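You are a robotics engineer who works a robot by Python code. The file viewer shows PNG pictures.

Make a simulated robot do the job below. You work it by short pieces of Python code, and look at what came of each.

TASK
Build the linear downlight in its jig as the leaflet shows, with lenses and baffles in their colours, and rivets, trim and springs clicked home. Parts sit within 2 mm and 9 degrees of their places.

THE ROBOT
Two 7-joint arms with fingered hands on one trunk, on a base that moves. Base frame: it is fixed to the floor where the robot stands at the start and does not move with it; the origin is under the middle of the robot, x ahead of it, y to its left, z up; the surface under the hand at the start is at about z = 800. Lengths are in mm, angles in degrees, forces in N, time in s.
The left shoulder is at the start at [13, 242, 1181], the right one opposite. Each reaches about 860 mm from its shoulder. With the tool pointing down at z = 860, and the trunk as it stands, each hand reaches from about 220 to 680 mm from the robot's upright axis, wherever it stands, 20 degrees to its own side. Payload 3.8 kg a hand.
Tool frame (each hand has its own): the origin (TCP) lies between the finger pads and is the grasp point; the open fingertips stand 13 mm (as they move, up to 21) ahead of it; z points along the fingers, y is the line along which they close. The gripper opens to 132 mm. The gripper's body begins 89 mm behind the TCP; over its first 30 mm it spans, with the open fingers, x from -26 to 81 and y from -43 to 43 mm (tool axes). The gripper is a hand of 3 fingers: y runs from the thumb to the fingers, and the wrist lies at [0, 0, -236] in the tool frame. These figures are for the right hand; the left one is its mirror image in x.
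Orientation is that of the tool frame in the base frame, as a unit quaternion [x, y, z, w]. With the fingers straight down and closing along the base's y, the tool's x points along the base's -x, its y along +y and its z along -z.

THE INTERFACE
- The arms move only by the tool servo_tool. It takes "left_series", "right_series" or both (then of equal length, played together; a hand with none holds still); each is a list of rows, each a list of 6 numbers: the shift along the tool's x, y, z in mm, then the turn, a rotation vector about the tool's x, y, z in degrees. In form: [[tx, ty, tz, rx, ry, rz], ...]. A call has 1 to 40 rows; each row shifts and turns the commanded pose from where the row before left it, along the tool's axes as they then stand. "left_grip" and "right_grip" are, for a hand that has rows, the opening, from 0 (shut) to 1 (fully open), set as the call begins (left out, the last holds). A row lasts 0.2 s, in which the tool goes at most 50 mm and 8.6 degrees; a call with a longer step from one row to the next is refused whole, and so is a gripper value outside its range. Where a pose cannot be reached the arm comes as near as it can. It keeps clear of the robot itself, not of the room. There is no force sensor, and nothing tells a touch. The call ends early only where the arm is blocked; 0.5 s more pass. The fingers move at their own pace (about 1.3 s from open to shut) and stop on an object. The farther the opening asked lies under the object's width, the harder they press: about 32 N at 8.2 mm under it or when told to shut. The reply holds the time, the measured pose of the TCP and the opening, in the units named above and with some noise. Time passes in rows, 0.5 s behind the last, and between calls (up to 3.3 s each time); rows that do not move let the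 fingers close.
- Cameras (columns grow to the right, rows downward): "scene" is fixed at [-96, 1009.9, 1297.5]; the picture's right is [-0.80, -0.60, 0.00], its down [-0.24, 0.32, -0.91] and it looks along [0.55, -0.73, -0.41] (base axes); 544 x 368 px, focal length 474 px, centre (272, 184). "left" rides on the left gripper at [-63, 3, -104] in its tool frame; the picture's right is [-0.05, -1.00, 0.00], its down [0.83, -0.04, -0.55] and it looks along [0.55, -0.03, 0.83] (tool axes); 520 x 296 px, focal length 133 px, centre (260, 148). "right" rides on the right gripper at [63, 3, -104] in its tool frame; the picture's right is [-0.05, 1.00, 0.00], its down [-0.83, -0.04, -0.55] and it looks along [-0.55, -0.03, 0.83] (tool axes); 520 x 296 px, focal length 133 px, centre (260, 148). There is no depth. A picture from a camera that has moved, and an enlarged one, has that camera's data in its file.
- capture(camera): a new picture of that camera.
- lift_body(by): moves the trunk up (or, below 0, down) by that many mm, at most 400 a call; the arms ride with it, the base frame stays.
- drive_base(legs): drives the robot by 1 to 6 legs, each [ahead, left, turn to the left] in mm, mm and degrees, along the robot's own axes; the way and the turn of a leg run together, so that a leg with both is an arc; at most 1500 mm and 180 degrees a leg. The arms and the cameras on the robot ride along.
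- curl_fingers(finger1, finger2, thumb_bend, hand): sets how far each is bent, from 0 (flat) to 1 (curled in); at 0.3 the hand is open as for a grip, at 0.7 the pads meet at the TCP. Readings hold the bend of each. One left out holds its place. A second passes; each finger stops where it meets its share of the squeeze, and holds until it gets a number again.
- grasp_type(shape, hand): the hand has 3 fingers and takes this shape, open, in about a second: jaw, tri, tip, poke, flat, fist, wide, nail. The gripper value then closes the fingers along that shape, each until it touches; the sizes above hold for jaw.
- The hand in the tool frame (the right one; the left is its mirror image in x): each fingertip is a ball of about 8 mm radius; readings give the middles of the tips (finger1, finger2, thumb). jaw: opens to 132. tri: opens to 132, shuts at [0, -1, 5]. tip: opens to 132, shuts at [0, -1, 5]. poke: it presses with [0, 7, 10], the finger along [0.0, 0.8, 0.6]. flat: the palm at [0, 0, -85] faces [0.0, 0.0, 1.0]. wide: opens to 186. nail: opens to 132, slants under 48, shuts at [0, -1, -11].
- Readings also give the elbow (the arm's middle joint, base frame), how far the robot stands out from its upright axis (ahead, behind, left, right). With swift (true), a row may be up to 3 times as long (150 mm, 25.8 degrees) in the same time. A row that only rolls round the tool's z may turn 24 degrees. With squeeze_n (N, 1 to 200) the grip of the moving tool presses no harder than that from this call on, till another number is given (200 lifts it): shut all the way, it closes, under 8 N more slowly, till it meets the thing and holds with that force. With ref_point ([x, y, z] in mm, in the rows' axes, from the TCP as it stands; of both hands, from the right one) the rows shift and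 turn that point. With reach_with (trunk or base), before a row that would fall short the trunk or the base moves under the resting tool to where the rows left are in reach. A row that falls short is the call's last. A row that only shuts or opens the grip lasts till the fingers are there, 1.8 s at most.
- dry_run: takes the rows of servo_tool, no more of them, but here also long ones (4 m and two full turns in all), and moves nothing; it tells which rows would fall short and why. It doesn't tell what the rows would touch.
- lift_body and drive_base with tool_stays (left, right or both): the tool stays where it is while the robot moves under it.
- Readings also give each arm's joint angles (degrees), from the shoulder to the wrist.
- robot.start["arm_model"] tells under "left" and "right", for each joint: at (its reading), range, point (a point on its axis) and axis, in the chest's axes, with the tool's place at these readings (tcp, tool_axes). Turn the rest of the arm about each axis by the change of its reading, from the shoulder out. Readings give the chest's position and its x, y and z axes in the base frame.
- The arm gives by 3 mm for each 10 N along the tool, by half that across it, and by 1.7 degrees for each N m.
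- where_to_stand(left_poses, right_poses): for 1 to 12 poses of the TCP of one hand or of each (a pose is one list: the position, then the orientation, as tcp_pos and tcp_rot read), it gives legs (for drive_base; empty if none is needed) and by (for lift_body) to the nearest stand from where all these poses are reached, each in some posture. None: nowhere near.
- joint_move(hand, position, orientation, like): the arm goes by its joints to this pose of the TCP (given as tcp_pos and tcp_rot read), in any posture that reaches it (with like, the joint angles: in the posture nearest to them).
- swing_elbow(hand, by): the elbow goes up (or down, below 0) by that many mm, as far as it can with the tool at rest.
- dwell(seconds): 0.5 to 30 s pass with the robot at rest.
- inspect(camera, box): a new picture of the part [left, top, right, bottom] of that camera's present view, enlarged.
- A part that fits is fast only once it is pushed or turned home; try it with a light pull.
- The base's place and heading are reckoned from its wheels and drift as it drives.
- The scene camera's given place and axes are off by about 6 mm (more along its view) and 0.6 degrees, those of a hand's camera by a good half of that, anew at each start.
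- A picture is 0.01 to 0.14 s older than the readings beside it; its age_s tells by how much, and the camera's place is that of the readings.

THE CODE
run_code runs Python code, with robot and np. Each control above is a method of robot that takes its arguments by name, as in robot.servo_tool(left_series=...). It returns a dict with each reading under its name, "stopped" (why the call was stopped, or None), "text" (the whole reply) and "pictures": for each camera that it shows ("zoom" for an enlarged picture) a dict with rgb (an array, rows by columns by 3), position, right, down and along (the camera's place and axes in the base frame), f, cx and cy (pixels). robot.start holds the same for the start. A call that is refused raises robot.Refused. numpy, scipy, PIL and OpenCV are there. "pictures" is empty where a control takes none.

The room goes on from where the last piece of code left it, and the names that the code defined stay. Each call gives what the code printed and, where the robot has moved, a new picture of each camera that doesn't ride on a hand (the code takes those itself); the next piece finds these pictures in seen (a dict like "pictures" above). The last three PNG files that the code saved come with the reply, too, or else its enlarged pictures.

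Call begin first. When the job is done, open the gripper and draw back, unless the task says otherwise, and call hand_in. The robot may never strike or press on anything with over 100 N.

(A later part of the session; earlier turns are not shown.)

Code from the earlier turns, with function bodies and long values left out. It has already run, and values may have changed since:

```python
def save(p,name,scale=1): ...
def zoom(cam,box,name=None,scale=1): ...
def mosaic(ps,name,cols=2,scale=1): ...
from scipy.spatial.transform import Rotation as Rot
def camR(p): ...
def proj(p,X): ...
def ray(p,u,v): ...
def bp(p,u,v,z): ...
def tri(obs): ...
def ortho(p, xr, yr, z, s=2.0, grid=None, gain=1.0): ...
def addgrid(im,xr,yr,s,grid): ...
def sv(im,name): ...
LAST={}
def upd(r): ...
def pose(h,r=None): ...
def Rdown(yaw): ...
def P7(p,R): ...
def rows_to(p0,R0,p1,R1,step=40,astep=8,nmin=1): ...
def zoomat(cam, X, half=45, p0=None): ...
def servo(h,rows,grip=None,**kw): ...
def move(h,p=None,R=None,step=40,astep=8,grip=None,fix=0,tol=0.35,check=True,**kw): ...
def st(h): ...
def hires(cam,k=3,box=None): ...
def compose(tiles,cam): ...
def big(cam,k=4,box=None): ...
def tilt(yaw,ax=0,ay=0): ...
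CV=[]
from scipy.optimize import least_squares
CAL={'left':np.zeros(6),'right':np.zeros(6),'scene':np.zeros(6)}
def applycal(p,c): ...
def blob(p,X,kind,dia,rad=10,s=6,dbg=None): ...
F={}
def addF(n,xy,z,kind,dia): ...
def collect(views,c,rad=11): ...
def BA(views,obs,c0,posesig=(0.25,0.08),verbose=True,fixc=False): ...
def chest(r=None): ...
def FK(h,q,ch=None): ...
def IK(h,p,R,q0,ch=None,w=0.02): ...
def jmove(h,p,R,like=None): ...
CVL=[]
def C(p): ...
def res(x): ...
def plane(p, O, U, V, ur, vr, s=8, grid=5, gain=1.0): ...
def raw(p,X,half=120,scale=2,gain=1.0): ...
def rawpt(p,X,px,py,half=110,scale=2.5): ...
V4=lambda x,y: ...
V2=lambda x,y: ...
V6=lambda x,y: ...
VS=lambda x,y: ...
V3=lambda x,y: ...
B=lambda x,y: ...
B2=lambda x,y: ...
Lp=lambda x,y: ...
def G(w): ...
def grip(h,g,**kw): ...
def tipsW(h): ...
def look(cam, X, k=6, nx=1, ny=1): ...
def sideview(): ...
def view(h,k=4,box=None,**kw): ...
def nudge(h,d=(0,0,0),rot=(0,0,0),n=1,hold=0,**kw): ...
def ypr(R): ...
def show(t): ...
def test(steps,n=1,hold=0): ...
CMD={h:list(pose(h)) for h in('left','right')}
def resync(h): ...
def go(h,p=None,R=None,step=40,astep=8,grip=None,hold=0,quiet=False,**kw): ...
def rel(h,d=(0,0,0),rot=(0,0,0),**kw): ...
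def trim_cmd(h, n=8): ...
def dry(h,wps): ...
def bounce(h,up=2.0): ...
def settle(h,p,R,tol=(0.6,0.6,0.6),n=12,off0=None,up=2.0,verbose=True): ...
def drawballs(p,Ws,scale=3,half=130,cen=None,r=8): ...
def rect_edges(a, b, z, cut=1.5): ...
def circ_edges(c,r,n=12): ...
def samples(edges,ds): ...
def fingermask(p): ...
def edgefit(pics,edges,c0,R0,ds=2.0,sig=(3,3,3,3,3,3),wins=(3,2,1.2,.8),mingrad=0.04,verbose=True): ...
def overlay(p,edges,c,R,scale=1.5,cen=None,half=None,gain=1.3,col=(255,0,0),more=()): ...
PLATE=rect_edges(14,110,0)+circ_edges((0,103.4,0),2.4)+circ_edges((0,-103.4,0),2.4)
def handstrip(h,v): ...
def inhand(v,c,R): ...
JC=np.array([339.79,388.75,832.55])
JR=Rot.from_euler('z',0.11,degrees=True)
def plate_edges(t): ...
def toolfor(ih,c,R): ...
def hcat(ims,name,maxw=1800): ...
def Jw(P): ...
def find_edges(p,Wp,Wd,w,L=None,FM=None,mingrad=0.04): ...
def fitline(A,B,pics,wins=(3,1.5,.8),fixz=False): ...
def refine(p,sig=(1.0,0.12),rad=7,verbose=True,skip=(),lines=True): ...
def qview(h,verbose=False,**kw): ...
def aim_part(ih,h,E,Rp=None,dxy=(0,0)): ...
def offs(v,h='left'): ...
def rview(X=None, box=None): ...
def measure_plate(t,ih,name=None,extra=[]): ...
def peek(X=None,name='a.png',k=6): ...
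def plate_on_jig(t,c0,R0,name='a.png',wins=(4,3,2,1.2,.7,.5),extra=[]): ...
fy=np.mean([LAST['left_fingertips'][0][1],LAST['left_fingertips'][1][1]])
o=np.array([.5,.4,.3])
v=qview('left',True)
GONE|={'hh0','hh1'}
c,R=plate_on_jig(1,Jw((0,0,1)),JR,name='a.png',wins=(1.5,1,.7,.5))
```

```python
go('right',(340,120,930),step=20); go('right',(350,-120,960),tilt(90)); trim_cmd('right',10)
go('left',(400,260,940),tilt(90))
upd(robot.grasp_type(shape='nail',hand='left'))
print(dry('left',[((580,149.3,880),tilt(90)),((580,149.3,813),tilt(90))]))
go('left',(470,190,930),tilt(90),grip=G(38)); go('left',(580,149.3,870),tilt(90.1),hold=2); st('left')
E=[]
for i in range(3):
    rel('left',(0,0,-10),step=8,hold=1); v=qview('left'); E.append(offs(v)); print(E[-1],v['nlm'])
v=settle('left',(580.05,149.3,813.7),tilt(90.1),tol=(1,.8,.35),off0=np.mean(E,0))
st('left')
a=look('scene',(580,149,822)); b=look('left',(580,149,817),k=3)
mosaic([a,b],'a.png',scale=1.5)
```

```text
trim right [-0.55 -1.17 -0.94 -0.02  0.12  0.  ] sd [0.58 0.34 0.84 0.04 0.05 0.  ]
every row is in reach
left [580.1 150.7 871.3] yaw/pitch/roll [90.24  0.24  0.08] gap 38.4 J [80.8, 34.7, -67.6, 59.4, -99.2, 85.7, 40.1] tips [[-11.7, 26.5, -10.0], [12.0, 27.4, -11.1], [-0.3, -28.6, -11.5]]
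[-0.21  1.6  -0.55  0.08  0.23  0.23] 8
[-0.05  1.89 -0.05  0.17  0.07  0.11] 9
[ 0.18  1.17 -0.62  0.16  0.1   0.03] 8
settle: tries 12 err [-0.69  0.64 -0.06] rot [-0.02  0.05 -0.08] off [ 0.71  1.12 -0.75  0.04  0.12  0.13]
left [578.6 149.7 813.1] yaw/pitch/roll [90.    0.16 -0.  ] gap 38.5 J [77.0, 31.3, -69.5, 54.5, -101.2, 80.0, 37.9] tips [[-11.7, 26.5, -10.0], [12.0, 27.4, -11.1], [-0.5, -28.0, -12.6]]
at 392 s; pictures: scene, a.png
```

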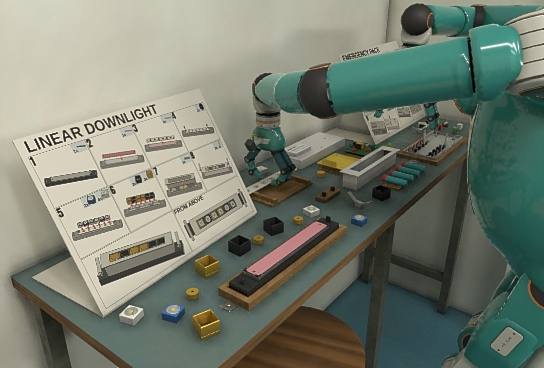

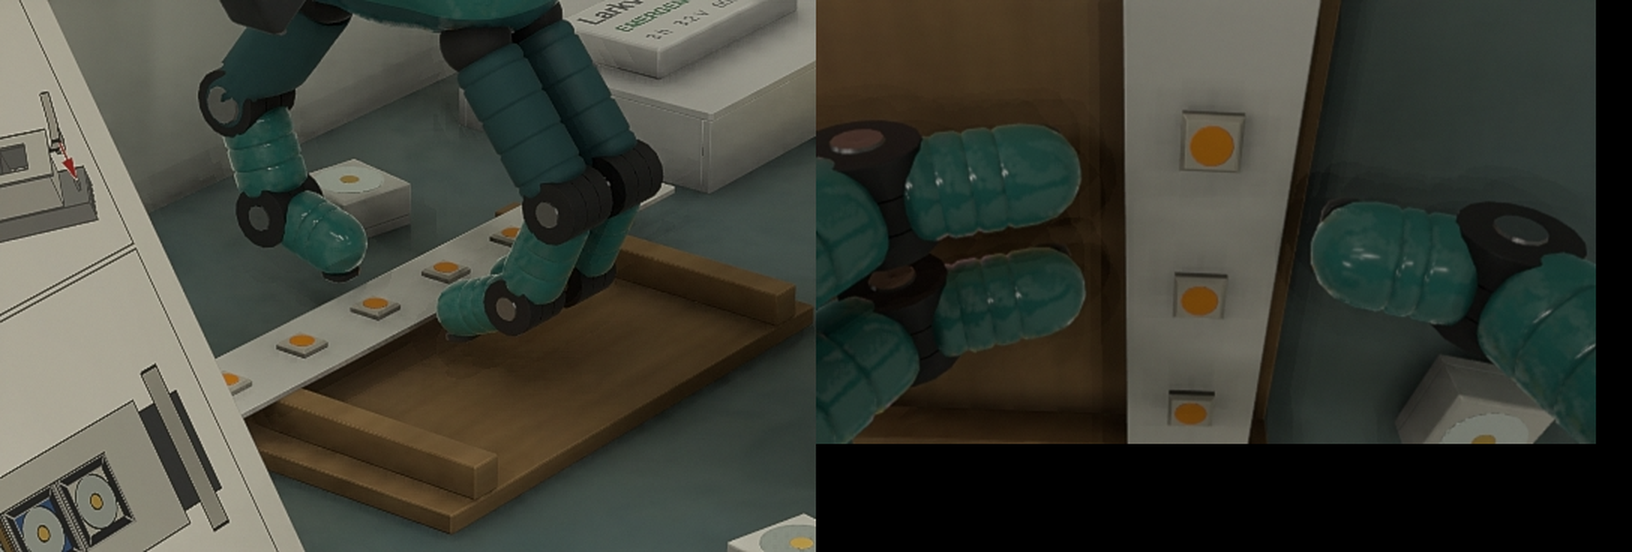

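```python
BP=[((0,y,2.25),'orange',7) for y in(80,48,16,-16,-48,-80)]+[((0,y,-.3),'hole',4.5) for y in(103.4,-103.4)]
def pointfit(pics,model,c0,R0,rad=8,sig=(5,5,5,3,.5,3),verbose=True):
    c0=np.array(c0,float); x=np.zeros(6)
    W=lambda x,P:c0+x[:3]+(R0*Rot.from_rotvec(x[3:],degrees=True)).apply(P)
    for it in range(2):
        ob=[]
        for i,p in enumerate(pics):
            for P,k,d in model:
                b=blob(p,W(x,P),k,d,rad+d/2-3*it)
                if b is not None: ob.append((i,P,b[0],1 if k=='orange' else .5))
        def res(x):
            r=[]
            for i,P,u,w in ob:
                uv,dep=proj(pics[i],W(x,P)); r+=list((uv-u)*dep/pics[i]['f']/.15*w)
            return np.r_[r,x/np.array(sig)]
        s=least_squares(res,x,loss='soft_l1'); x=s.x
    if verbose: print(' pts',[sum(1 for o in ob if o[0]==i) for i in range(len(pics))],'max res',(np.abs(s.fun[:-6]).max()*.15).round(2),end=' ')
    return c0+x[:3],R0*Rot.from_rotvec(x[3:],degrees=True)
GONE|={'led%d'%i for i in range(6)}|{'bh0','bh1'}
r=grip('left',0.0,squeeze_n=5); st('left')
servo('left',[[0]*6]*4); st('left')
a=look('scene',(580,149,822)); b=look('left',(580,149,817),k=3)
rel('left',(0,0,4),step=2,hold=2); st('left')
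ih=(np.array([0.6,-.7,-4.3]),tilt(90).inv())
for k in range(3):
    v=qview('left'); T,Rt=v['tcpm']; sp_=look('scene',(580,149,822))
    c,R=pointfit([v,sp_],BP,T+Rt.apply(ih[0]),Rt*ih[1]); ih=inhand(v,c,R)
    print('board',c,R.as_rotvec(degrees=True),'in hand',ih[0],(ih[1]*tilt(90)).as_rotvec(degrees=True),LAST['left_finger_gap'],v['nlm'])
    if k<2: upd(robot.dwell(seconds=4))
d=look('left',(580,149,821),k=3)
mosaic([a,b,sp_,d],'a.png',scale=1.5)
```

```text
left [578.7 149.7 813.6] yaw/pitch/roll [90.  0. -0.] gap 19.1 J [77.1, 31.3, -69.5, 54.5, -101.2, 80.0, 37.9] tips [[-11.8, 17.4, -9.9], [11.4, 17.5, -10.0], [0.3, -21.3, -10.8]]
left [578.7 149.7 813.6] yaw/pitch/roll [90.    0.08  0.08] gap 19.0 J [77.1, 31.3, -69.5, 54.6, -101.3, 80.0, 37.9] tips [[-11.8, 17.4, -9.9], [11.4, 17.5, -10.0], [0.3, -21.3, -10.8]]
left [578.4 148.4 817.2] yaw/pitch/roll [90.    0.16 -0.  ] gap 18.5 J [77.3, 31.3, -69.5, 54.6, -101.1, 80.3, 38.0] tips [[-11.8, 17.4, -9.9], [11.4, 17.5, -10.0], [0.3, -21.3, -10.8]]
 pts [4, 3] max res 0.31 board [581.39 148.47 820.2 ] [-0.16  0.02  0.03] in hand [ 0.43 -3.41 -3.58] [-0.    0.17 -0.04] 18.5 1
 pts [4, 3] max res 0.16 board [581.21 148.41 820.42] [-0.37  0.18  0.08] in hand [ 0.34 -3.27 -3.94] [-0.    0.38 -0.09] 18.7 1
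 pts [4, 3] max res 0.15 board [581.5  148.39 820.46] [-0.86  0.18  0.16] in hand [ 0.36 -3.64 -3.98] [-0.    0.87 -0.17] 18.7 1
at 405 s; pictures: scene, a.png
```

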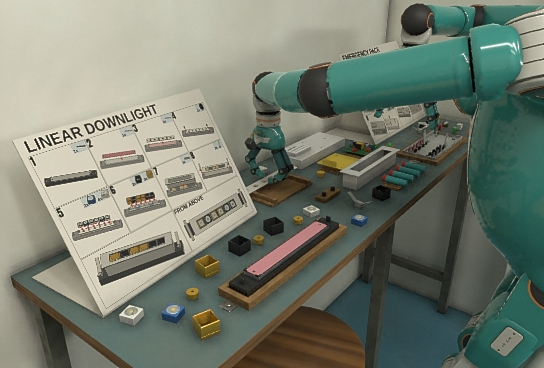

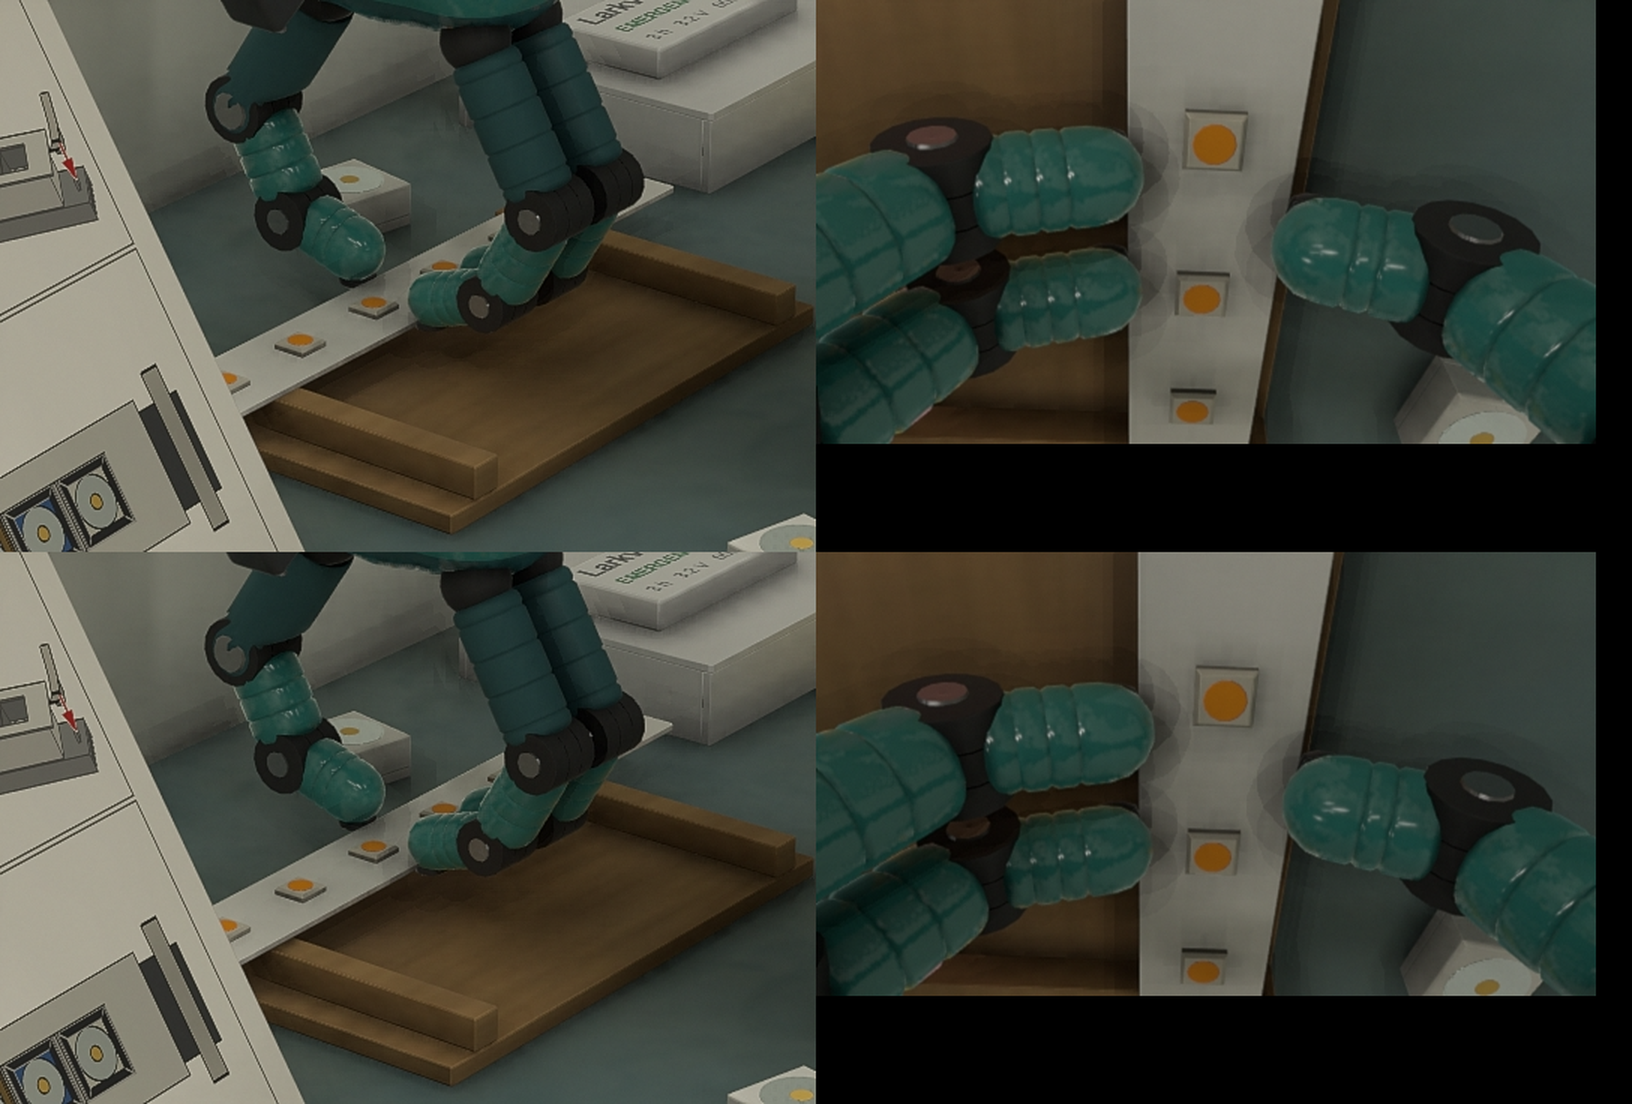

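```python
rel('left',(0,0,3),step=2,hold=2)
for k in range(6):
    v=qview('left'); T,Rt=v['tcpm']; sp_=look('scene',(580,149,822))
    c,R=pointfit([v,sp_],BP,T+Rt.apply(ih[0]),Rt*ih[1]); ih=inhand(v,c,R)
    print(LAST['time'],'board',c,R.as_rotvec(degrees=True),'in hand',ih[0],(ih[1]*tilt(90)).as_rotvec(degrees=True),LAST['left_finger_gap'],LAST['left_fingertips'])
    if k<5: upd(robot.dwell(seconds=2.5))
d=look('left',(580,149,821),k=3)
mosaic([sp_,d],'a.png',scale=1.5)
```

```text
pts [4, 3] max res 0.12 406.7 board [582.09 149.14 823.74] [-0.88  0.12  0.19] in hand [-0.63 -2.03 -3.65] [-0.    0.88 -0.19] 18.7 [[-11.8, 17.4, -9.9], [12.4, 17.2, -11.8], [0.2, -21.9, -11.3]]
 pts [4, 3] max res 0.12 409.7 board [582.09 149.08 823.72] [-0.88  0.12  0.19] in hand [-0.54 -2.12 -3.66] [-0.    0.88 -0.18] 18.7 [[-11.8, 17.4, -9.9], [12.4, 17.2, -11.8], [0.2, -21.9, -11.3]]
 pts [4, 3] max res 0.12 412.7 board [582.09 149.09 823.73] [-0.88  0.12  0.2 ] in hand [-0.54 -2.13 -3.66] [-0.    0.88 -0.19] 18.7 [[-11.8, 17.4, -9.9], [12.4, 17.2, -11.8], [0.2, -21.9, -11.3]]
 pts [4, 3] max res 0.11 415.8 board [582.08 149.1  823.73] [-0.89  0.12  0.19] in hand [-0.55 -2.13 -3.66] [-0.    0.88 -0.18] 18.7 [[-11.8, 17.4, -9.9], [12.4, 17.2, -11.8], [0.2, -21.9, -11.3]]
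 pts [4, 3] max res 0.12 418.8 board [582.08 149.09 823.73] [-0.89  0.12  0.19] in hand [-0.54 -2.13 -3.66] [-0.    0.88 -0.18] 18.7 [[-11.8, 17.4, -9.9], [12.4, 17.2, -11.8], [0.2, -21.9, -11.3]]
 pts [4, 3] max res 0.11 421.8 board [582.08 149.09 823.74] [-0.89  0.12  0.19] in hand [-0.54 -2.13 -3.66] [-0.    0.88 -0.19] 18.7 [[-11.8, 17.4, -9.9], [12.4, 17.2, -11.8], [0.2, -21.9, -11.3]]
at 422 s; pictures: scene, a.png
```

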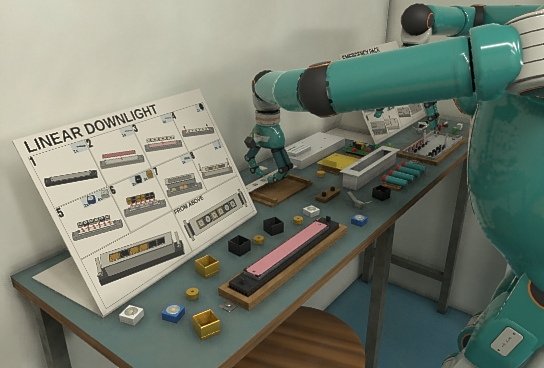

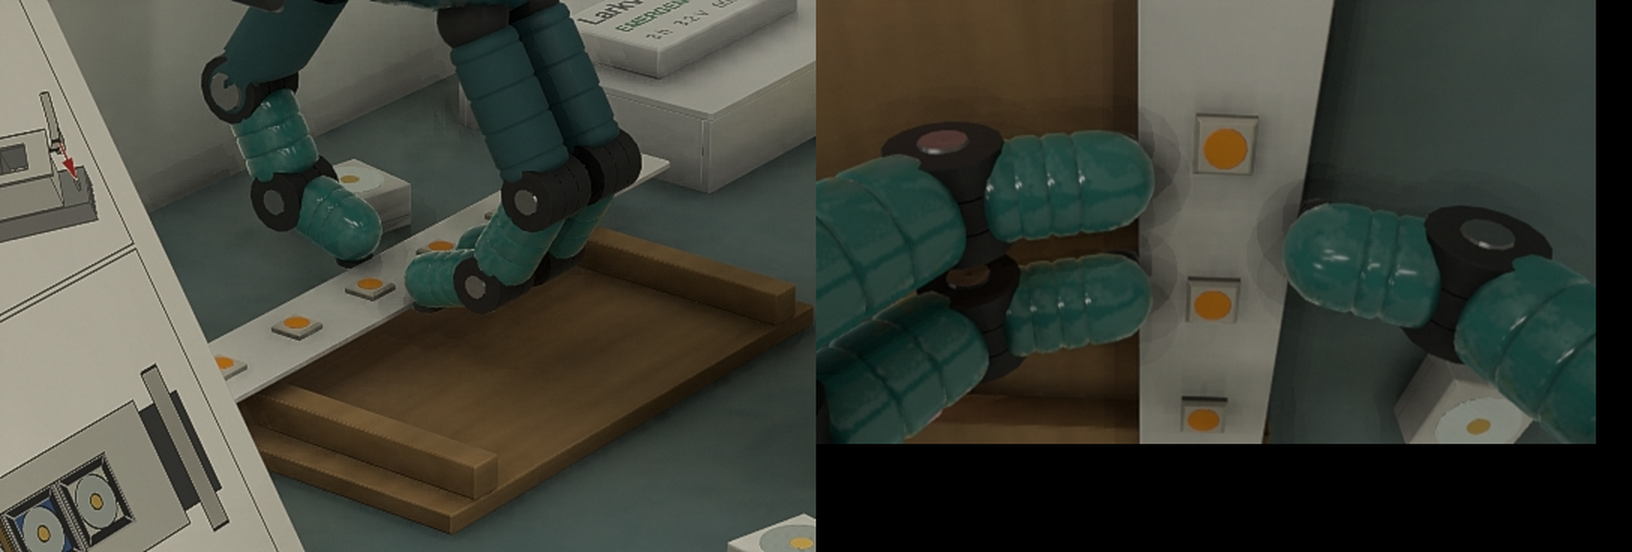

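```python
rel('left',(0,-4,45),step=10)
go('left',(400,150,875),step=20)
T,Rt=toolfor(ih,Jw((0,0,35)),JR)
go('left',T+[0,0,10],Rt,step=20); go('left',T,Rt,step=8,hold=2); st('left')
go('right',(340,100,930),tilt(90)); go('right',(340,150,900),tilt(90),step=20,hold=2)
def measure_board(ih,name=None):
    v=qview('left'); T,Rt=v['tcpm']; c0=T+Rt.apply(ih[0]); R0=Rt*ih[1]
    sp_=look('scene',c0,k=6,nx=2,ny=2); rp=rview()
    c,R=pointfit([sp_,rp],BP,c0,R0,rad=7)
    c2,R2=pointfit([v,sp_,rp],BP,c,R,rad=5,verbose=False)
    ih=inhand(v,c2,R2); ends=[JR.inv().apply(c+R.apply([0,s*110,-1.6])-JC) for s in(1,-1)]
    print('ends',ends[0]-[0,110,0],ends[1]+[0,110,0],'3cam diff',c2-c,'inhand',ih[0],(ih[1]*tilt(90)).as_rotvec(degrees=True),'tcp-cmd',T-CMD['left'][0],'gap',LAST['left_finger_gap'])
    if name:
        ed=plate_edges(1.6)[0]
        hcat([overlay(rp,PLATE,c,R,1.5)[:,120:660],overlay(sp_,PLATE,c,R,1.9,cen=c+[0,10,-5],half=320)],name)
    return c,R,ih,v
c,R,ih,v=measure_board(ih,'a.png')
```

```text
left [336.8 388.5 864.1] yaw/pitch/roll [89.92  0.08  0.89] gap 18.6 J [51.5, 93.1, -62.6, 120.8, -95.8, 69.3, 42.8] tips [[-12.2, 16.3, -9.4], [11.3, 15.3, -11.3], [0.2, -21.9, -11.3]]
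 pts [5, 5] max res 0.14 ends [-0.32 -1.66 33.3 ] [ 0.09 -1.65 34.55] 3cam diff [-0.01  0.04 -0.02] inhand [ 0.76 -3.05 -3.26] [-0.    1.2  -0.19] tcp-cmd [-1.04 -0.32  0.94] gap 17.9
at 433 s; pictures: scene, a.png
```

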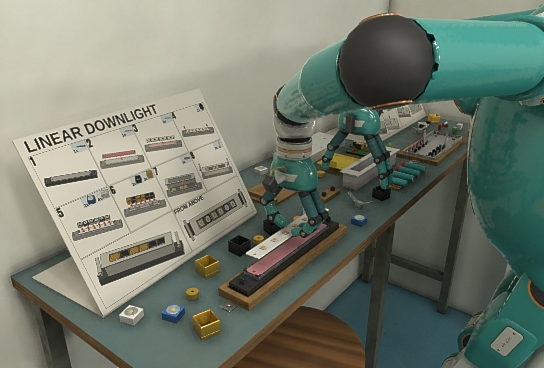

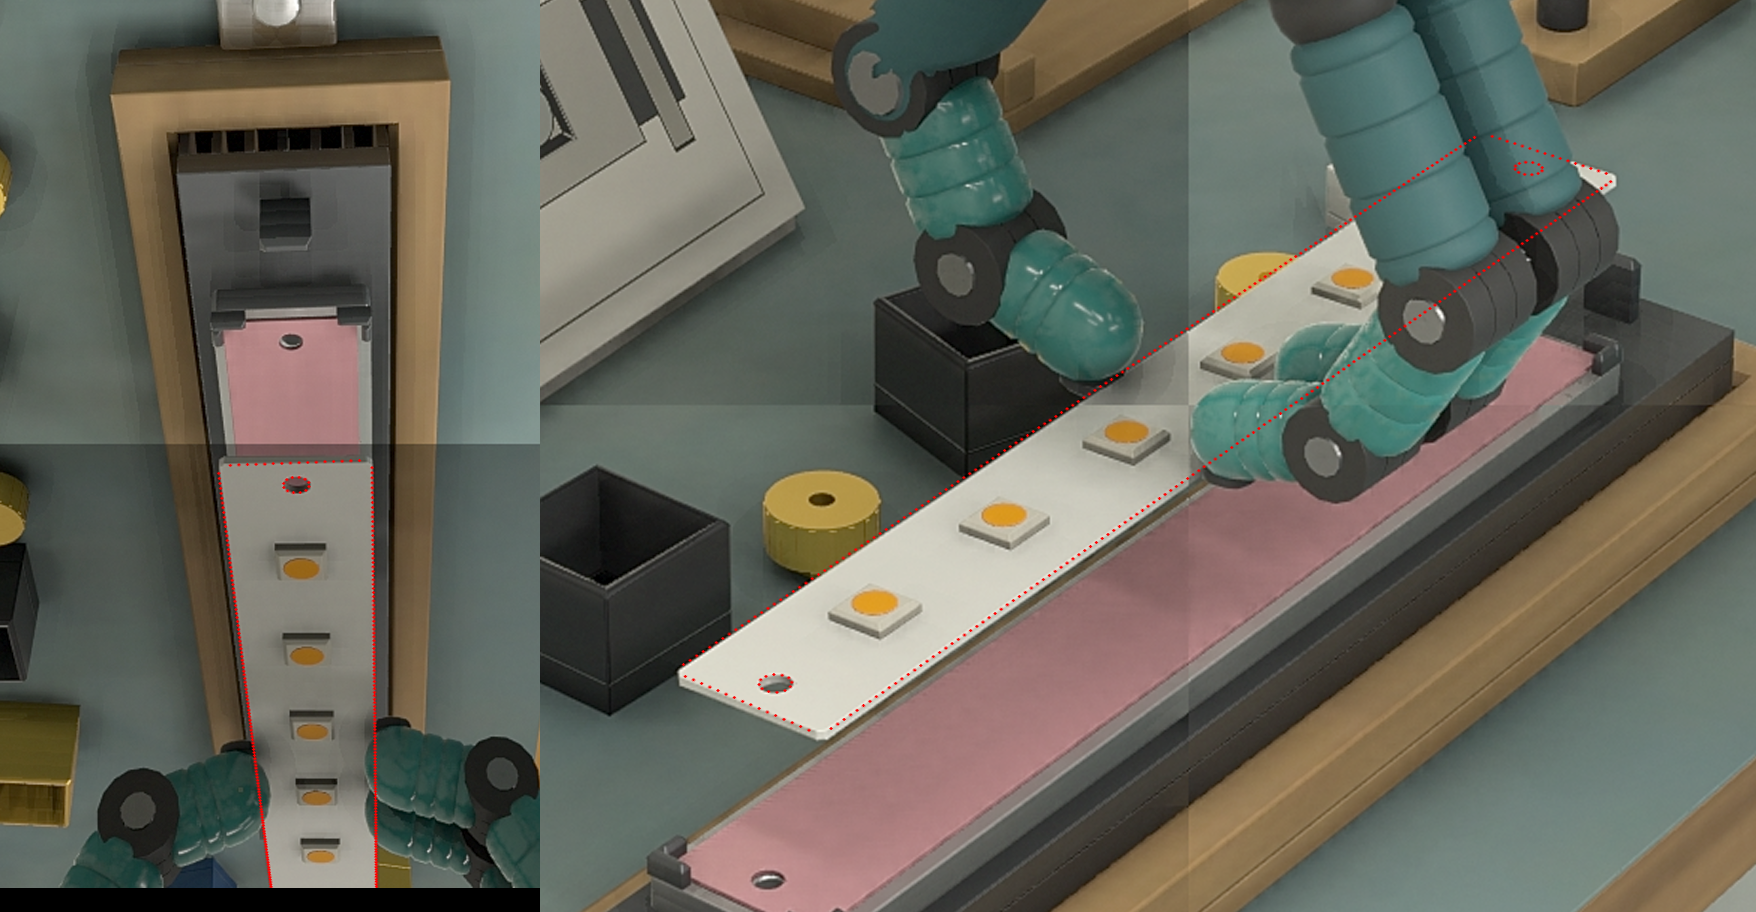

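```python
def incmd(c,R,h='left'): return np.r_[CMD[h][1].inv().apply(c-CMD[h][0]),(CMD[h][1].inv()*R*RREF).as_rotvec(degrees=True)]
RREF=tilt(90)
def cmdfor(K,c,R,nrot=2):
    m=np.mean(K,0); mr=np.mean(K[-nrot:],0)[3:]
    Rt=R*(Rot.from_rotvec(mr,degrees=True)*RREF.inv()).inv(); return c-Rt.apply(m[:3]),Rt
K=[incmd(c,R)]
for hgt in (24,18,13,10,8.5):
    go('left',*cmdfor(K,Jw((0.1,0,hgt)),JR),step=4,hold=2)
    c,R,ih,v=measure_board(ih,'a.png' if hgt<9 else None); K.append(incmd(c,R))
print(np.array(K))
```

```text
pts [5, 7] max res 0.14 ends [ 0.52  0.06 21.58] [ 0.68  0.06 22.1 ] 3cam diff [-0.    0.07 -0.03] inhand [ 0.15 -2.67 -3.76] [-0.02  1.56 -0.27] tcp-cmd [-0.16 -0.81 -0.16] gap 17.9
 pts [6, 8] max res 0.14 ends [-0.46  0.12 16.59] [-0.8   0.13 15.32] 3cam diff [-0.04  0.19 -0.07] inhand [-0.3  -1.2  -4.39] [-0.02  0.82  0.08] tcp-cmd [ 0.3  -1.08 -1.  ] gap 17.8
 pts [6, 8] max res 0.14 ends [-0.43  0.15 11.59] [-0.55  0.15 10.97] 3cam diff [ 0.    0.06 -0.03] inhand [ 1.   -0.91 -2.61] [-0.05  0.99 -0.06] tcp-cmd [0.53 0.14 1.03] gap 17.8
 pts [6, 8] max res 0.23 ends [0.15 0.45 8.25] [-0.04  0.45  8.78] 3cam diff [-0.01  0.09 -0.03] inhand [-1.04 -1.07 -2.94] [-0.07  0.95 -0.05] tcp-cmd [ 0.75 -1.52  0.86] gap 17.8
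 pts [6, 8] max res 0.16 ends [0.89 0.52 8.  ] [0.56 0.53 6.17] 3cam diff [-0.02  0.09 -0.04] inhand [ 0.37 -3.78 -2.21] [-0.08  0.89  0.03] tcp-cmd [-1.3   0.04  1.71] gap 18.4
[[ 1.1  -2.02 -4.22 -0.01  1.21 -0.3 ]
 [ 1.04 -2.51 -3.66  0.08  1.34 -0.34]
 [ 0.97 -1.53 -3.49  0.15  0.94 -0.23]
 [ 0.9  -1.43 -3.66  0.18  0.98 -0.25]
 [ 0.55 -1.84 -3.86 -0.16  1.1  -0.19]
 [ 0.4  -2.49 -3.95 -0.02  0.57 -0.13]]
at 440 s; pictures: scene, a.png
```

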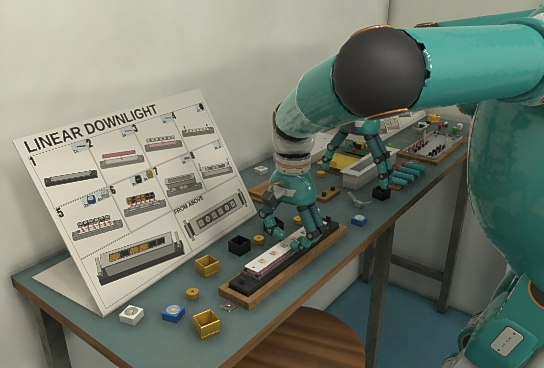

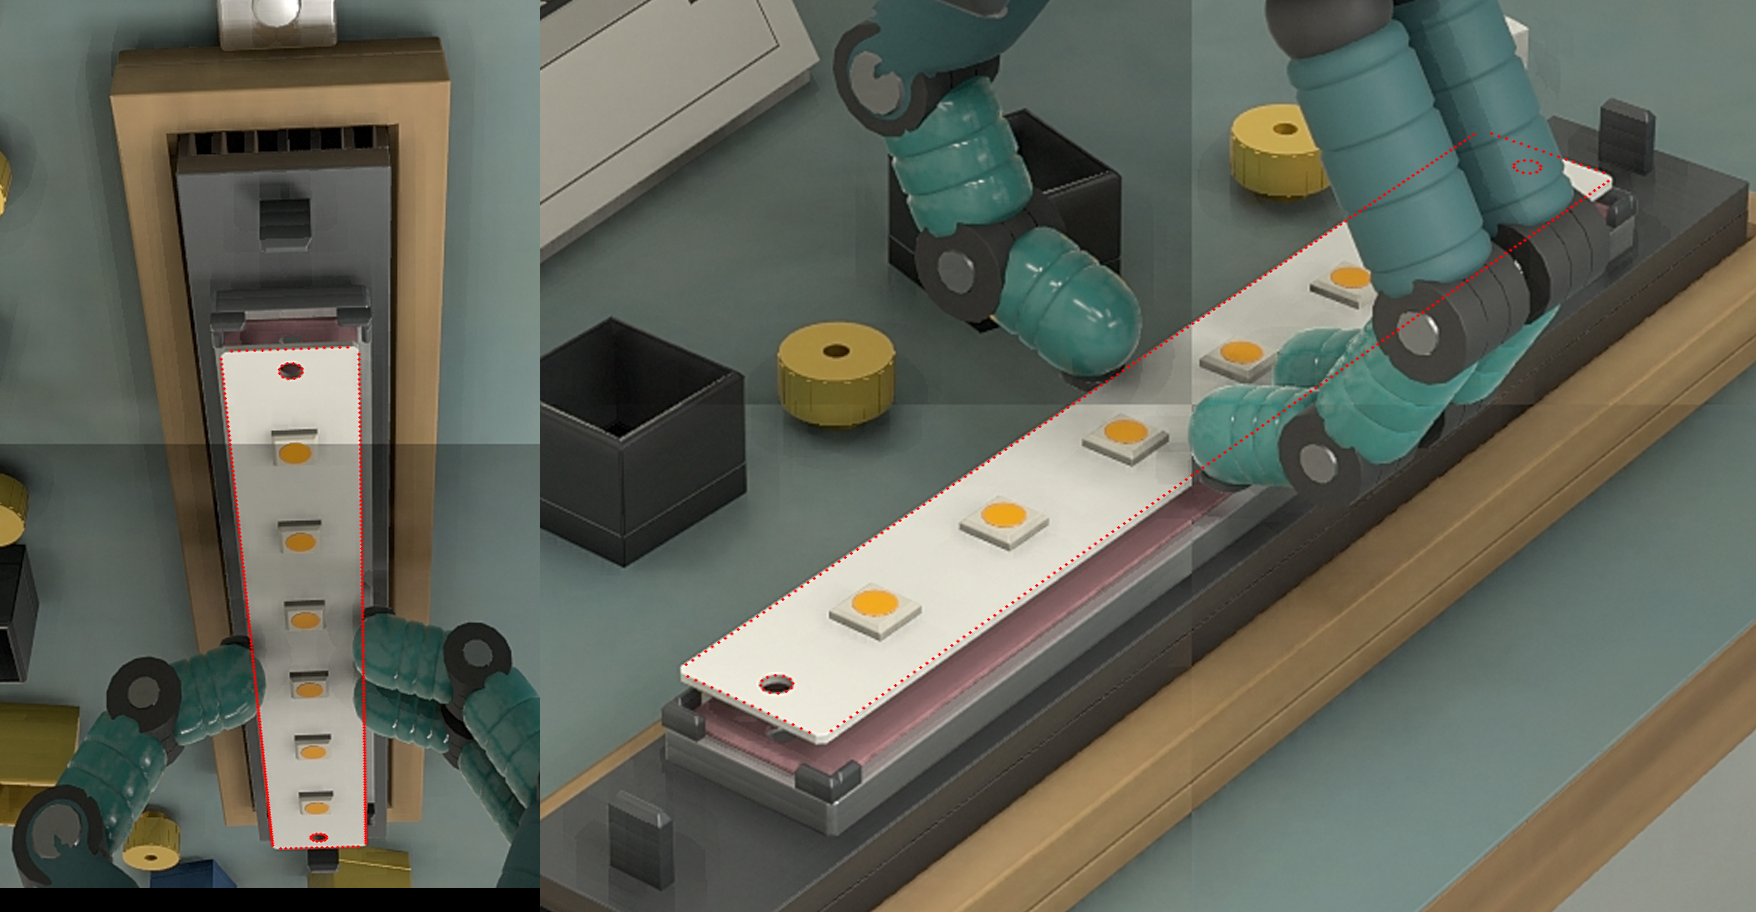

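```python
MOUNT={}
for h,vs in(('left',CVL),('right',CV)):
    d=np.array([p['tcp'][1].inv().apply(np.array(p['position'])-p['tcp'][0]) for p in vs]); Rs=Rot.from_matrix([(p['tcp'][1].inv().as_matrix()@camR(p)) for p in vs]); Rm=Rs.mean()
    print(h,d.mean(0),d.std(0),np.degrees((Rs*Rm.inv()).as_rotvec()).std(0),Rm.as_matrix().T.round(3))
    c_=CAL[h]; MOUNT[h]=(d.mean(0)+Rm.apply(c_[:3]),Rm*Rot.from_rotvec(c_[3:6],degrees=True))
_refine=refine
def refine(p,**kw):
    q=_refine(p,**kw); h=p.get('cam')
    if h in MOUNT:
        Rt=Rot.from_matrix(camR(q))*MOUNT[h][1].inv(); q['tcpm']=(np.array(q['position'])-Rt.apply(MOUNT[h][0]),Rt)
    return q
for hgt in (6.5,4.5):
    go('left',*cmdfor(K[-4:],Jw((0.1,0,hgt)),JR,nrot=2),step=1,hold=2)
    c,R,ih,v=measure_board(ih,'a.png'); K.append(incmd(c,R))
print(np.array(K))
```

```text
left [ -62.85    3.77 -102.47] [0.93 0.72 0.67] [0.07 0.08 0.09] [[-0.05 -1.   -0.  ]
 [ 0.83 -0.04 -0.56]
 [ 0.55 -0.03  0.83]]
right [  63.2     3.44 -103.41] [0.7  0.77 0.61] [0.08 0.09 0.08] [[-0.05  1.    0.  ]
 [-0.83 -0.04 -0.56]
 [-0.56 -0.03  0.83]]
 pts [6, 8] max res 0.16 ends [ 0.86 -0.33  5.67] [ 0.61 -0.33  3.85] 3cam diff [ 0.01  0.1  -0.04] inhand [ 0.77 -2.18 -3.49] [-0.11  0.76 -0.14] tcp-cmd [ 0.29 -0.15  0.08] gap 18.4
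 pts [6, 8] max res 0.15 ends [ 1.94 -0.58  4.57] [ 0.44 -0.55  1.57] 3cam diff [-0.01  0.07 -0.03] inhand [ 0.74 -2.79 -3.38] [-0.19 -0.25  0.13] tcp-cmd [ 0.35 -0.48  0.54] gap 18.2
[[ 1.1  -2.02 -4.22 -0.01  1.21 -0.3 ]
 [ 1.04 -2.51 -3.66  0.08  1.34 -0.34]
 [ 0.97 -1.53 -3.49  0.15  0.94 -0.23]
 [ 0.9  -1.43 -3.66  0.18  0.98 -0.25]
 [ 0.55 -1.84 -3.86 -0.16  1.1  -0.19]
 [ 0.4  -2.49 -3.95 -0.02  0.57 -0.13]
 [ 1.05 -2.46 -3.61 -0.06  0.36 -0.1 ]
 [ 1.3  -3.15 -3.94 -0.14 -0.32  0.28]]
at 443 s; pictures: scene, a.png
```

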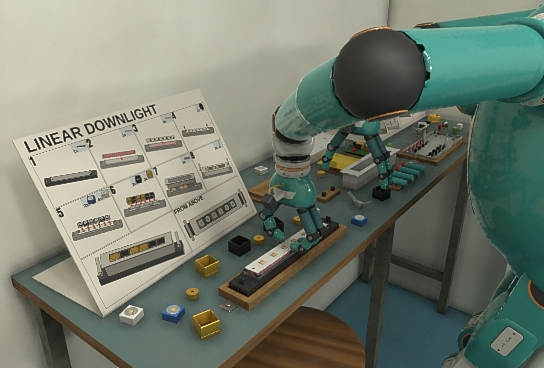

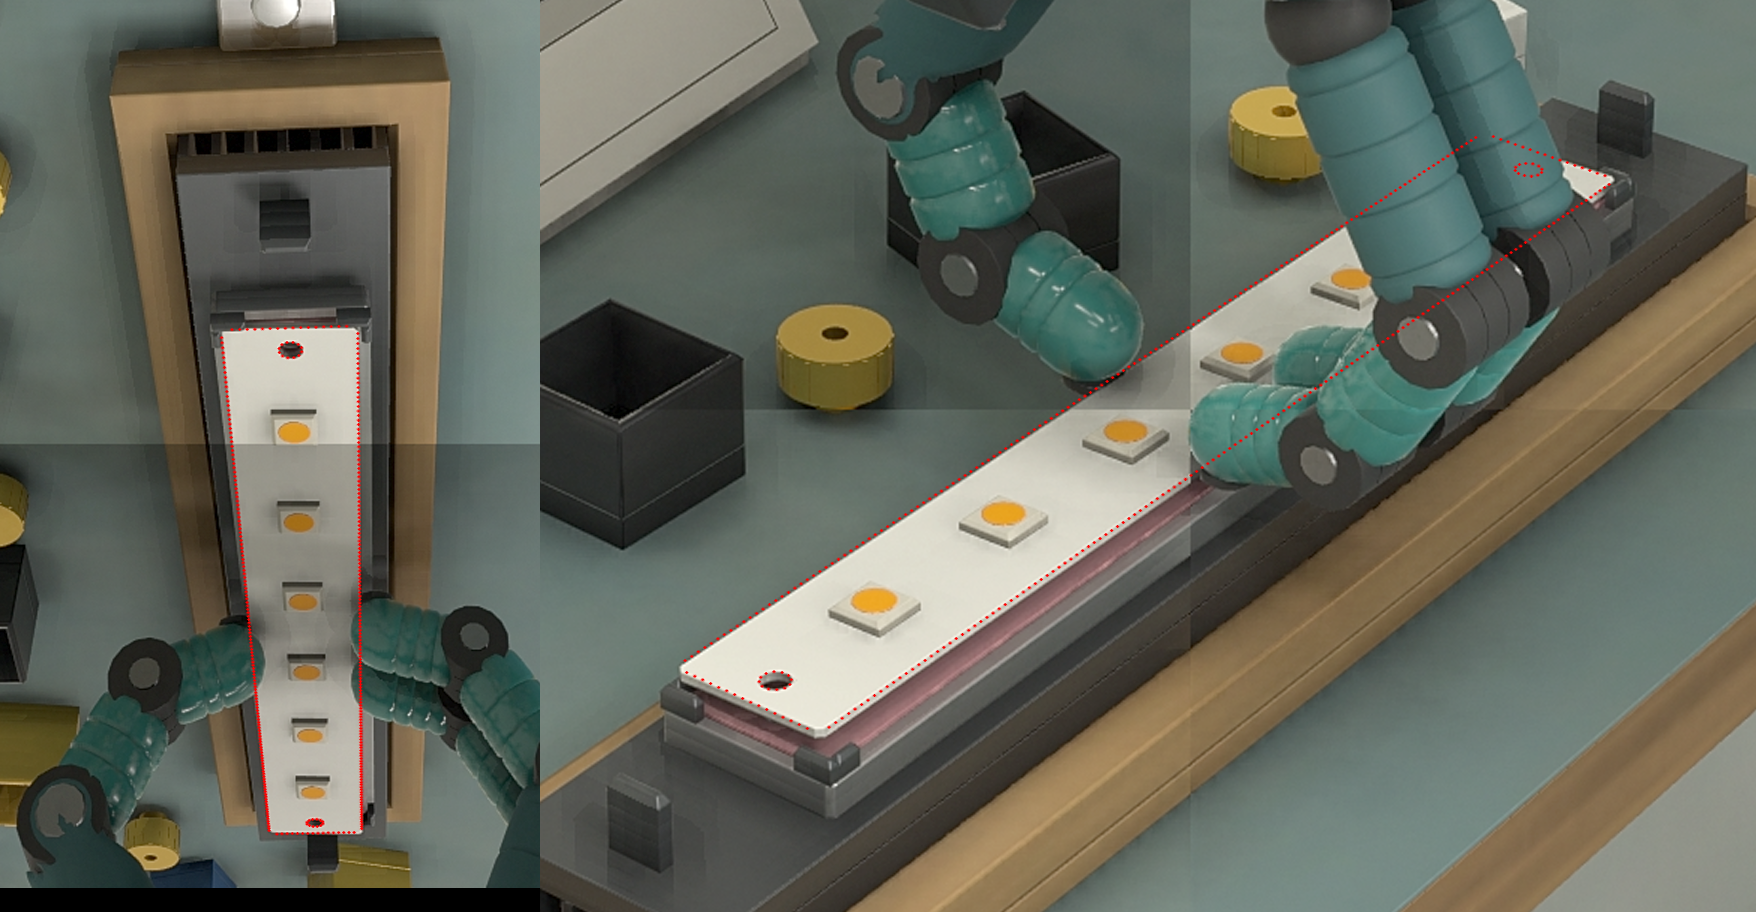

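```python
rel('left',(-1.1,.3,0),(0,0,.38),step=.6,hold=2)
c,R,ih,v=measure_board(ih,'a.png')
```

```text
pts [6, 8] max res 0.17 ends [-0.35  0.16  3.9 ] [0.28 0.17 1.45] 3cam diff [-0.01  0.06 -0.03] inhand [ 0.73 -2.45 -3.35] [-0.24 -0.04  0.07] tcp-cmd [ 0.55 -0.1   0.16] gap 17.7
at 445 s; pictures: scene, a.png
```

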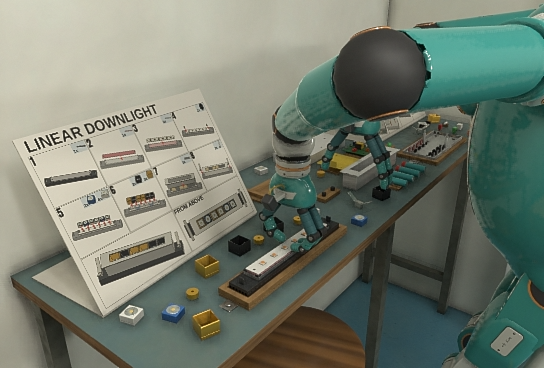

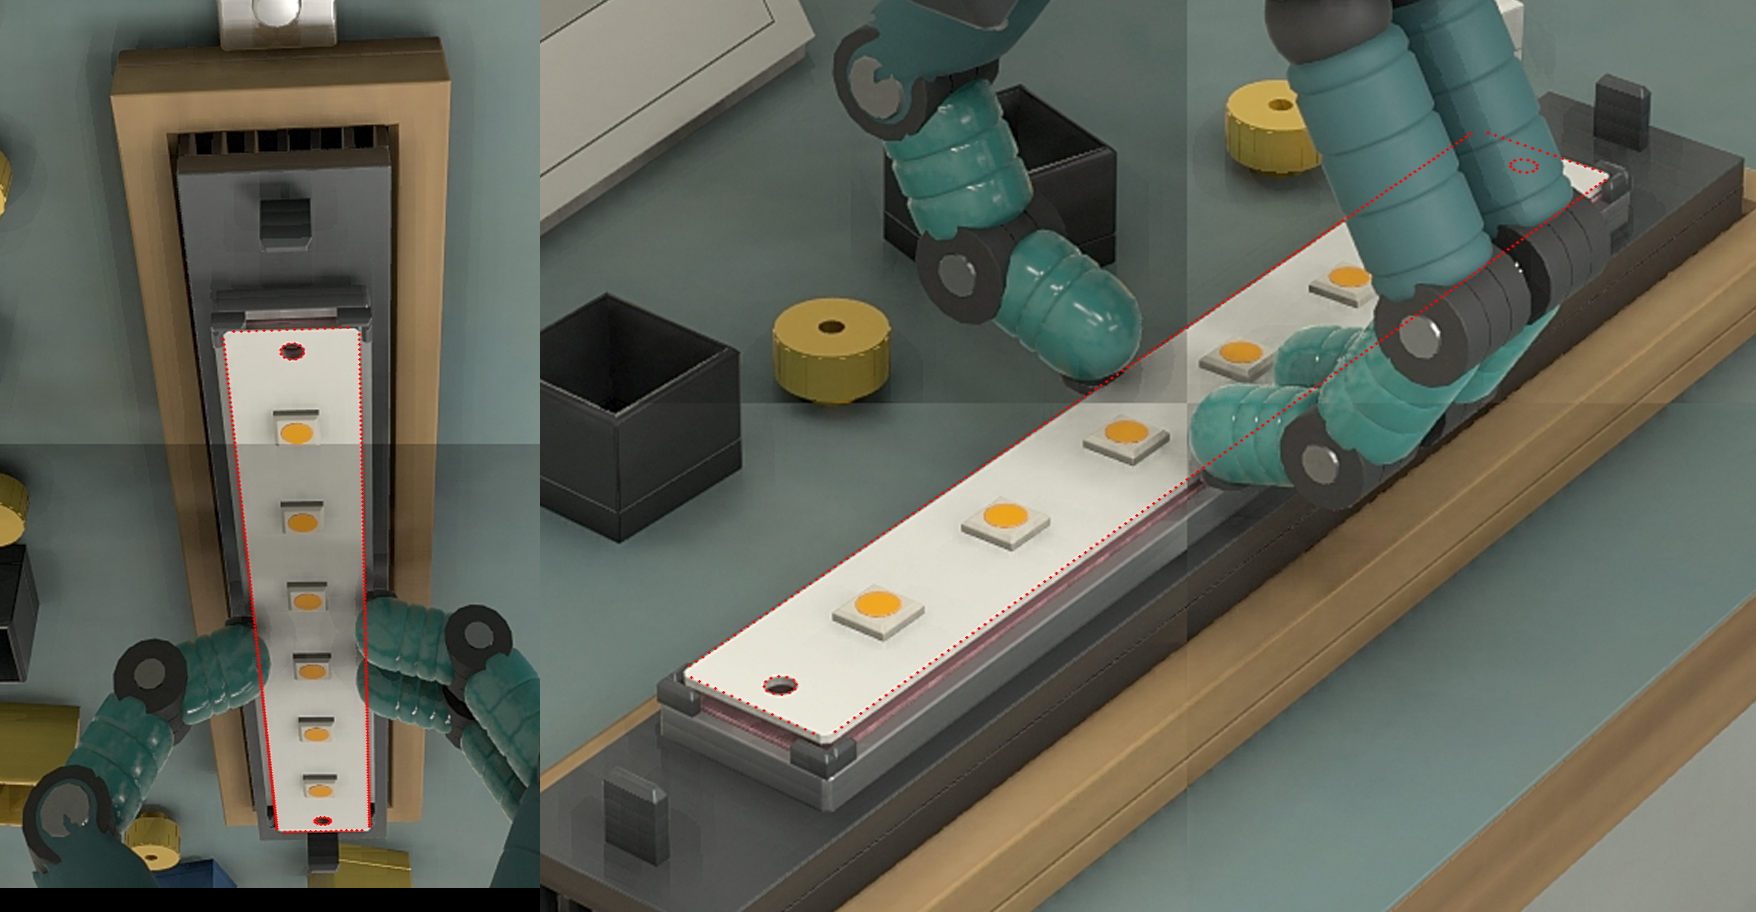

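```python
rel('left',(0.05,0,-1.0),(-.6,0,-.08),step=.5,hold=2)
c,R,ih,v=measure_board(ih)
e=[JR.inv().apply(c+R.apply([0,s*110,-1.6])-JC) for s in(1,-1)]
if max(e[0][2],e[1][2])<3.2:
    grip('left',G(36)); servo('left',[[0]*6]*2)
    rel('left',(0,0,25),step=6,hold=2)
    sp_=look('scene',JC,k=6,nx=2,ny=2); rp=rview(); v=qview('left')
    c,R=pointfit([v,sp_,rp],BP,Jw((0,0,2.6)),JR,rad=6)
    print([JR.inv().apply(c+R.apply([0,s*110,-1.6])-JC) for s in(1,-1)])
    hcat([overlay(rp,PLATE,c,R,1.5)[:,120:660],overlay(sp_,PLATE,c,R,1.9,cen=c+[0,10,-5],half=320)],'a.png')
```

```text
pts [6, 8] max res 0.25 ends [-0.21 -0.07  1.33] [ 0.28 -0.06  1.86] 3cam diff [-0.01  0.07 -0.03] inhand [ 0.74 -2.42 -3.31] [-0.28 -0.04  0.08] tcp-cmd [ 0.61 -0.32  0.12] gap 17.8
 pts [6, 5, 8] max res 0.16 [array([ -0.13, 109.97,   1.09]), array([   0.31, -110.03,    1.04])]
at 450 s; pictures: scene, a.png
```

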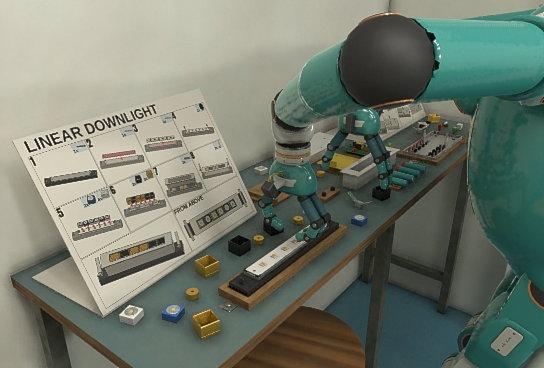

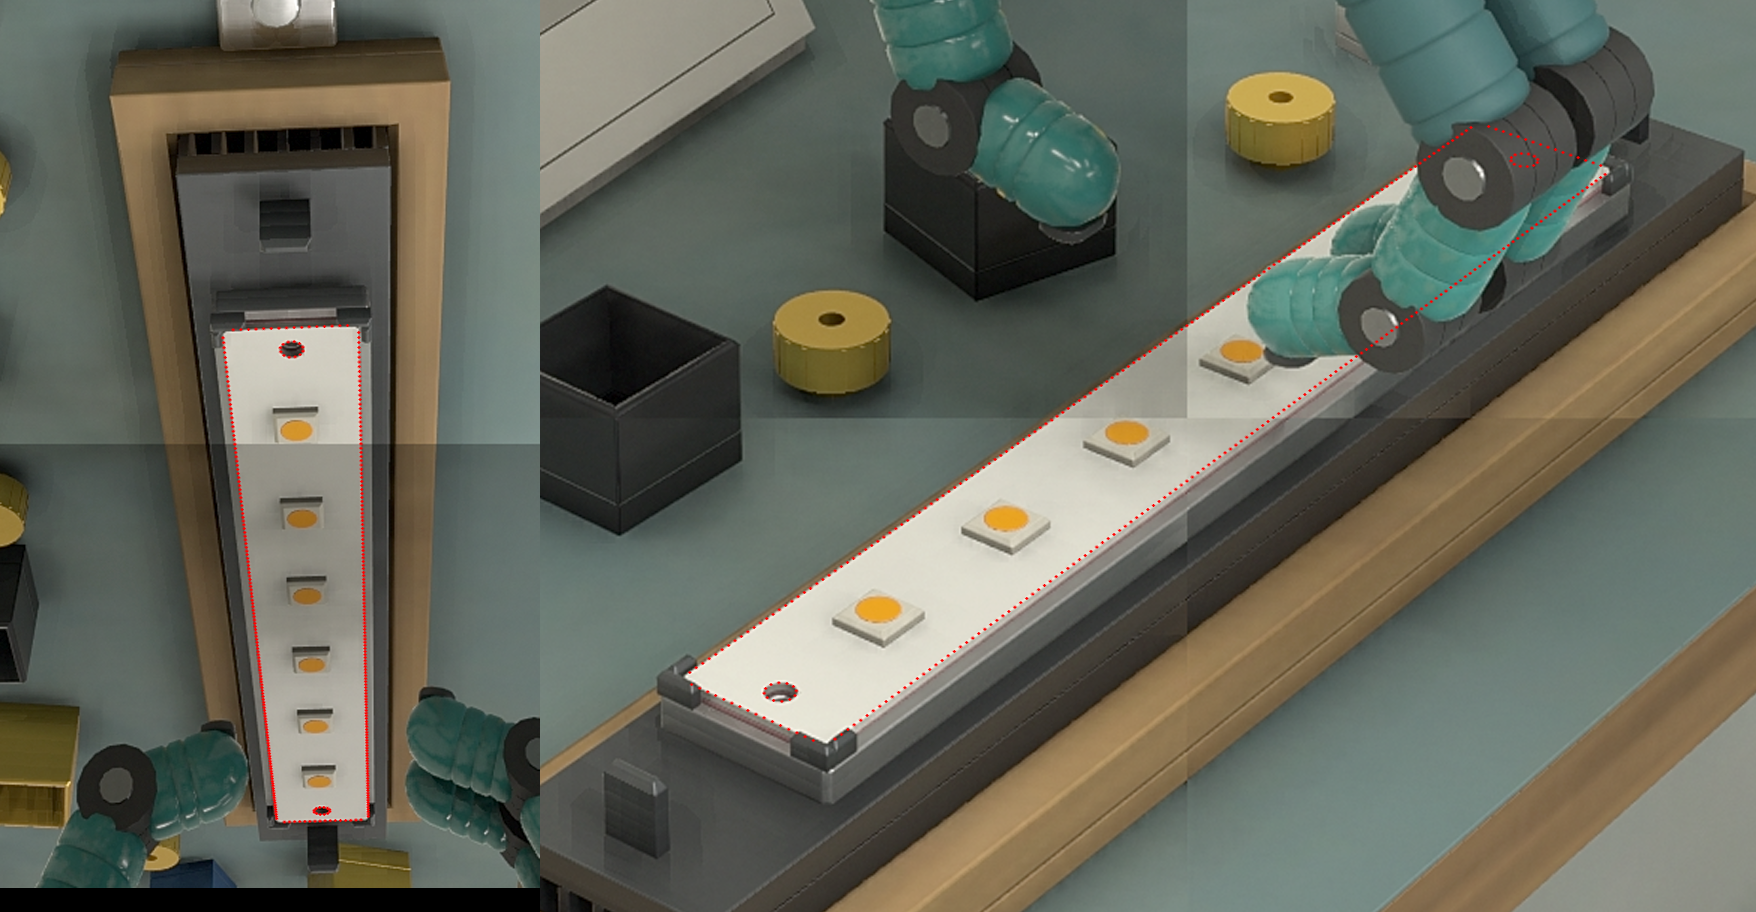

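```python
BC,BR=c.copy(),R
for i,y in enumerate((80,48,16,-16,-48,-80)): F['L%d'%i]=[BC+BR.apply([0,y,2.25]),'orange',7]
go('left',(340,420,920),tilt(90),step=20)
# right hand: low oblique look at the rivets
print(dry('right',[((350,60,900),tilt(45)),((385,104,850),tilt(0,0,0))]))
go('right',(350,80,910),tilt(45)); go('right',(380,104,880),tilt(0),grip=1.0,hold=2); st('right')
v1=view('right',4); r1=applycal(look('right',(430,104,815)),v1['dc'])
sc=look('scene',(430,104,815))
RV=[np.array([430.2,124.2,819.]),np.array([430.2,84.3,819.])]
ims=[]
for p in (r1,sc):
    o=np.array(p['position']); d=RV[0]-o; d[2]=0; d/=np.linalg.norm(d); U=np.cross(d,[0,0,1])
    ims.append(plane(p,[RV[0][0],RV[0][1],0],U,(0,0,1),(-20,20),(795,830),20,2,1.6))
hcat(ims,'a.png')
print(r1['position'])
```

```text
every row is in reach
right [380.9 104.6 881.7] yaw/pitch/roll [-0.11 -0.11  0.23] gap 131.6 J [83.0, 11.6, -68.9, 84.5, 73.8, -93.1, -3.2] tips [[12.1, 74.4, 4.8], [-11.8, 74.4, 5.7], [0.0, -75.1, 4.4]]
refine ['nut0', 'nut2', 'lw1', 'lb1', 'L4', 'L5'] 76 res 0.33 tcp shift [-0.23 -0.22  0.06] rot [-0.    0.13  0.07]
[317.15 110.12 983.17]
at 455 s; pictures: scene, a.png
```

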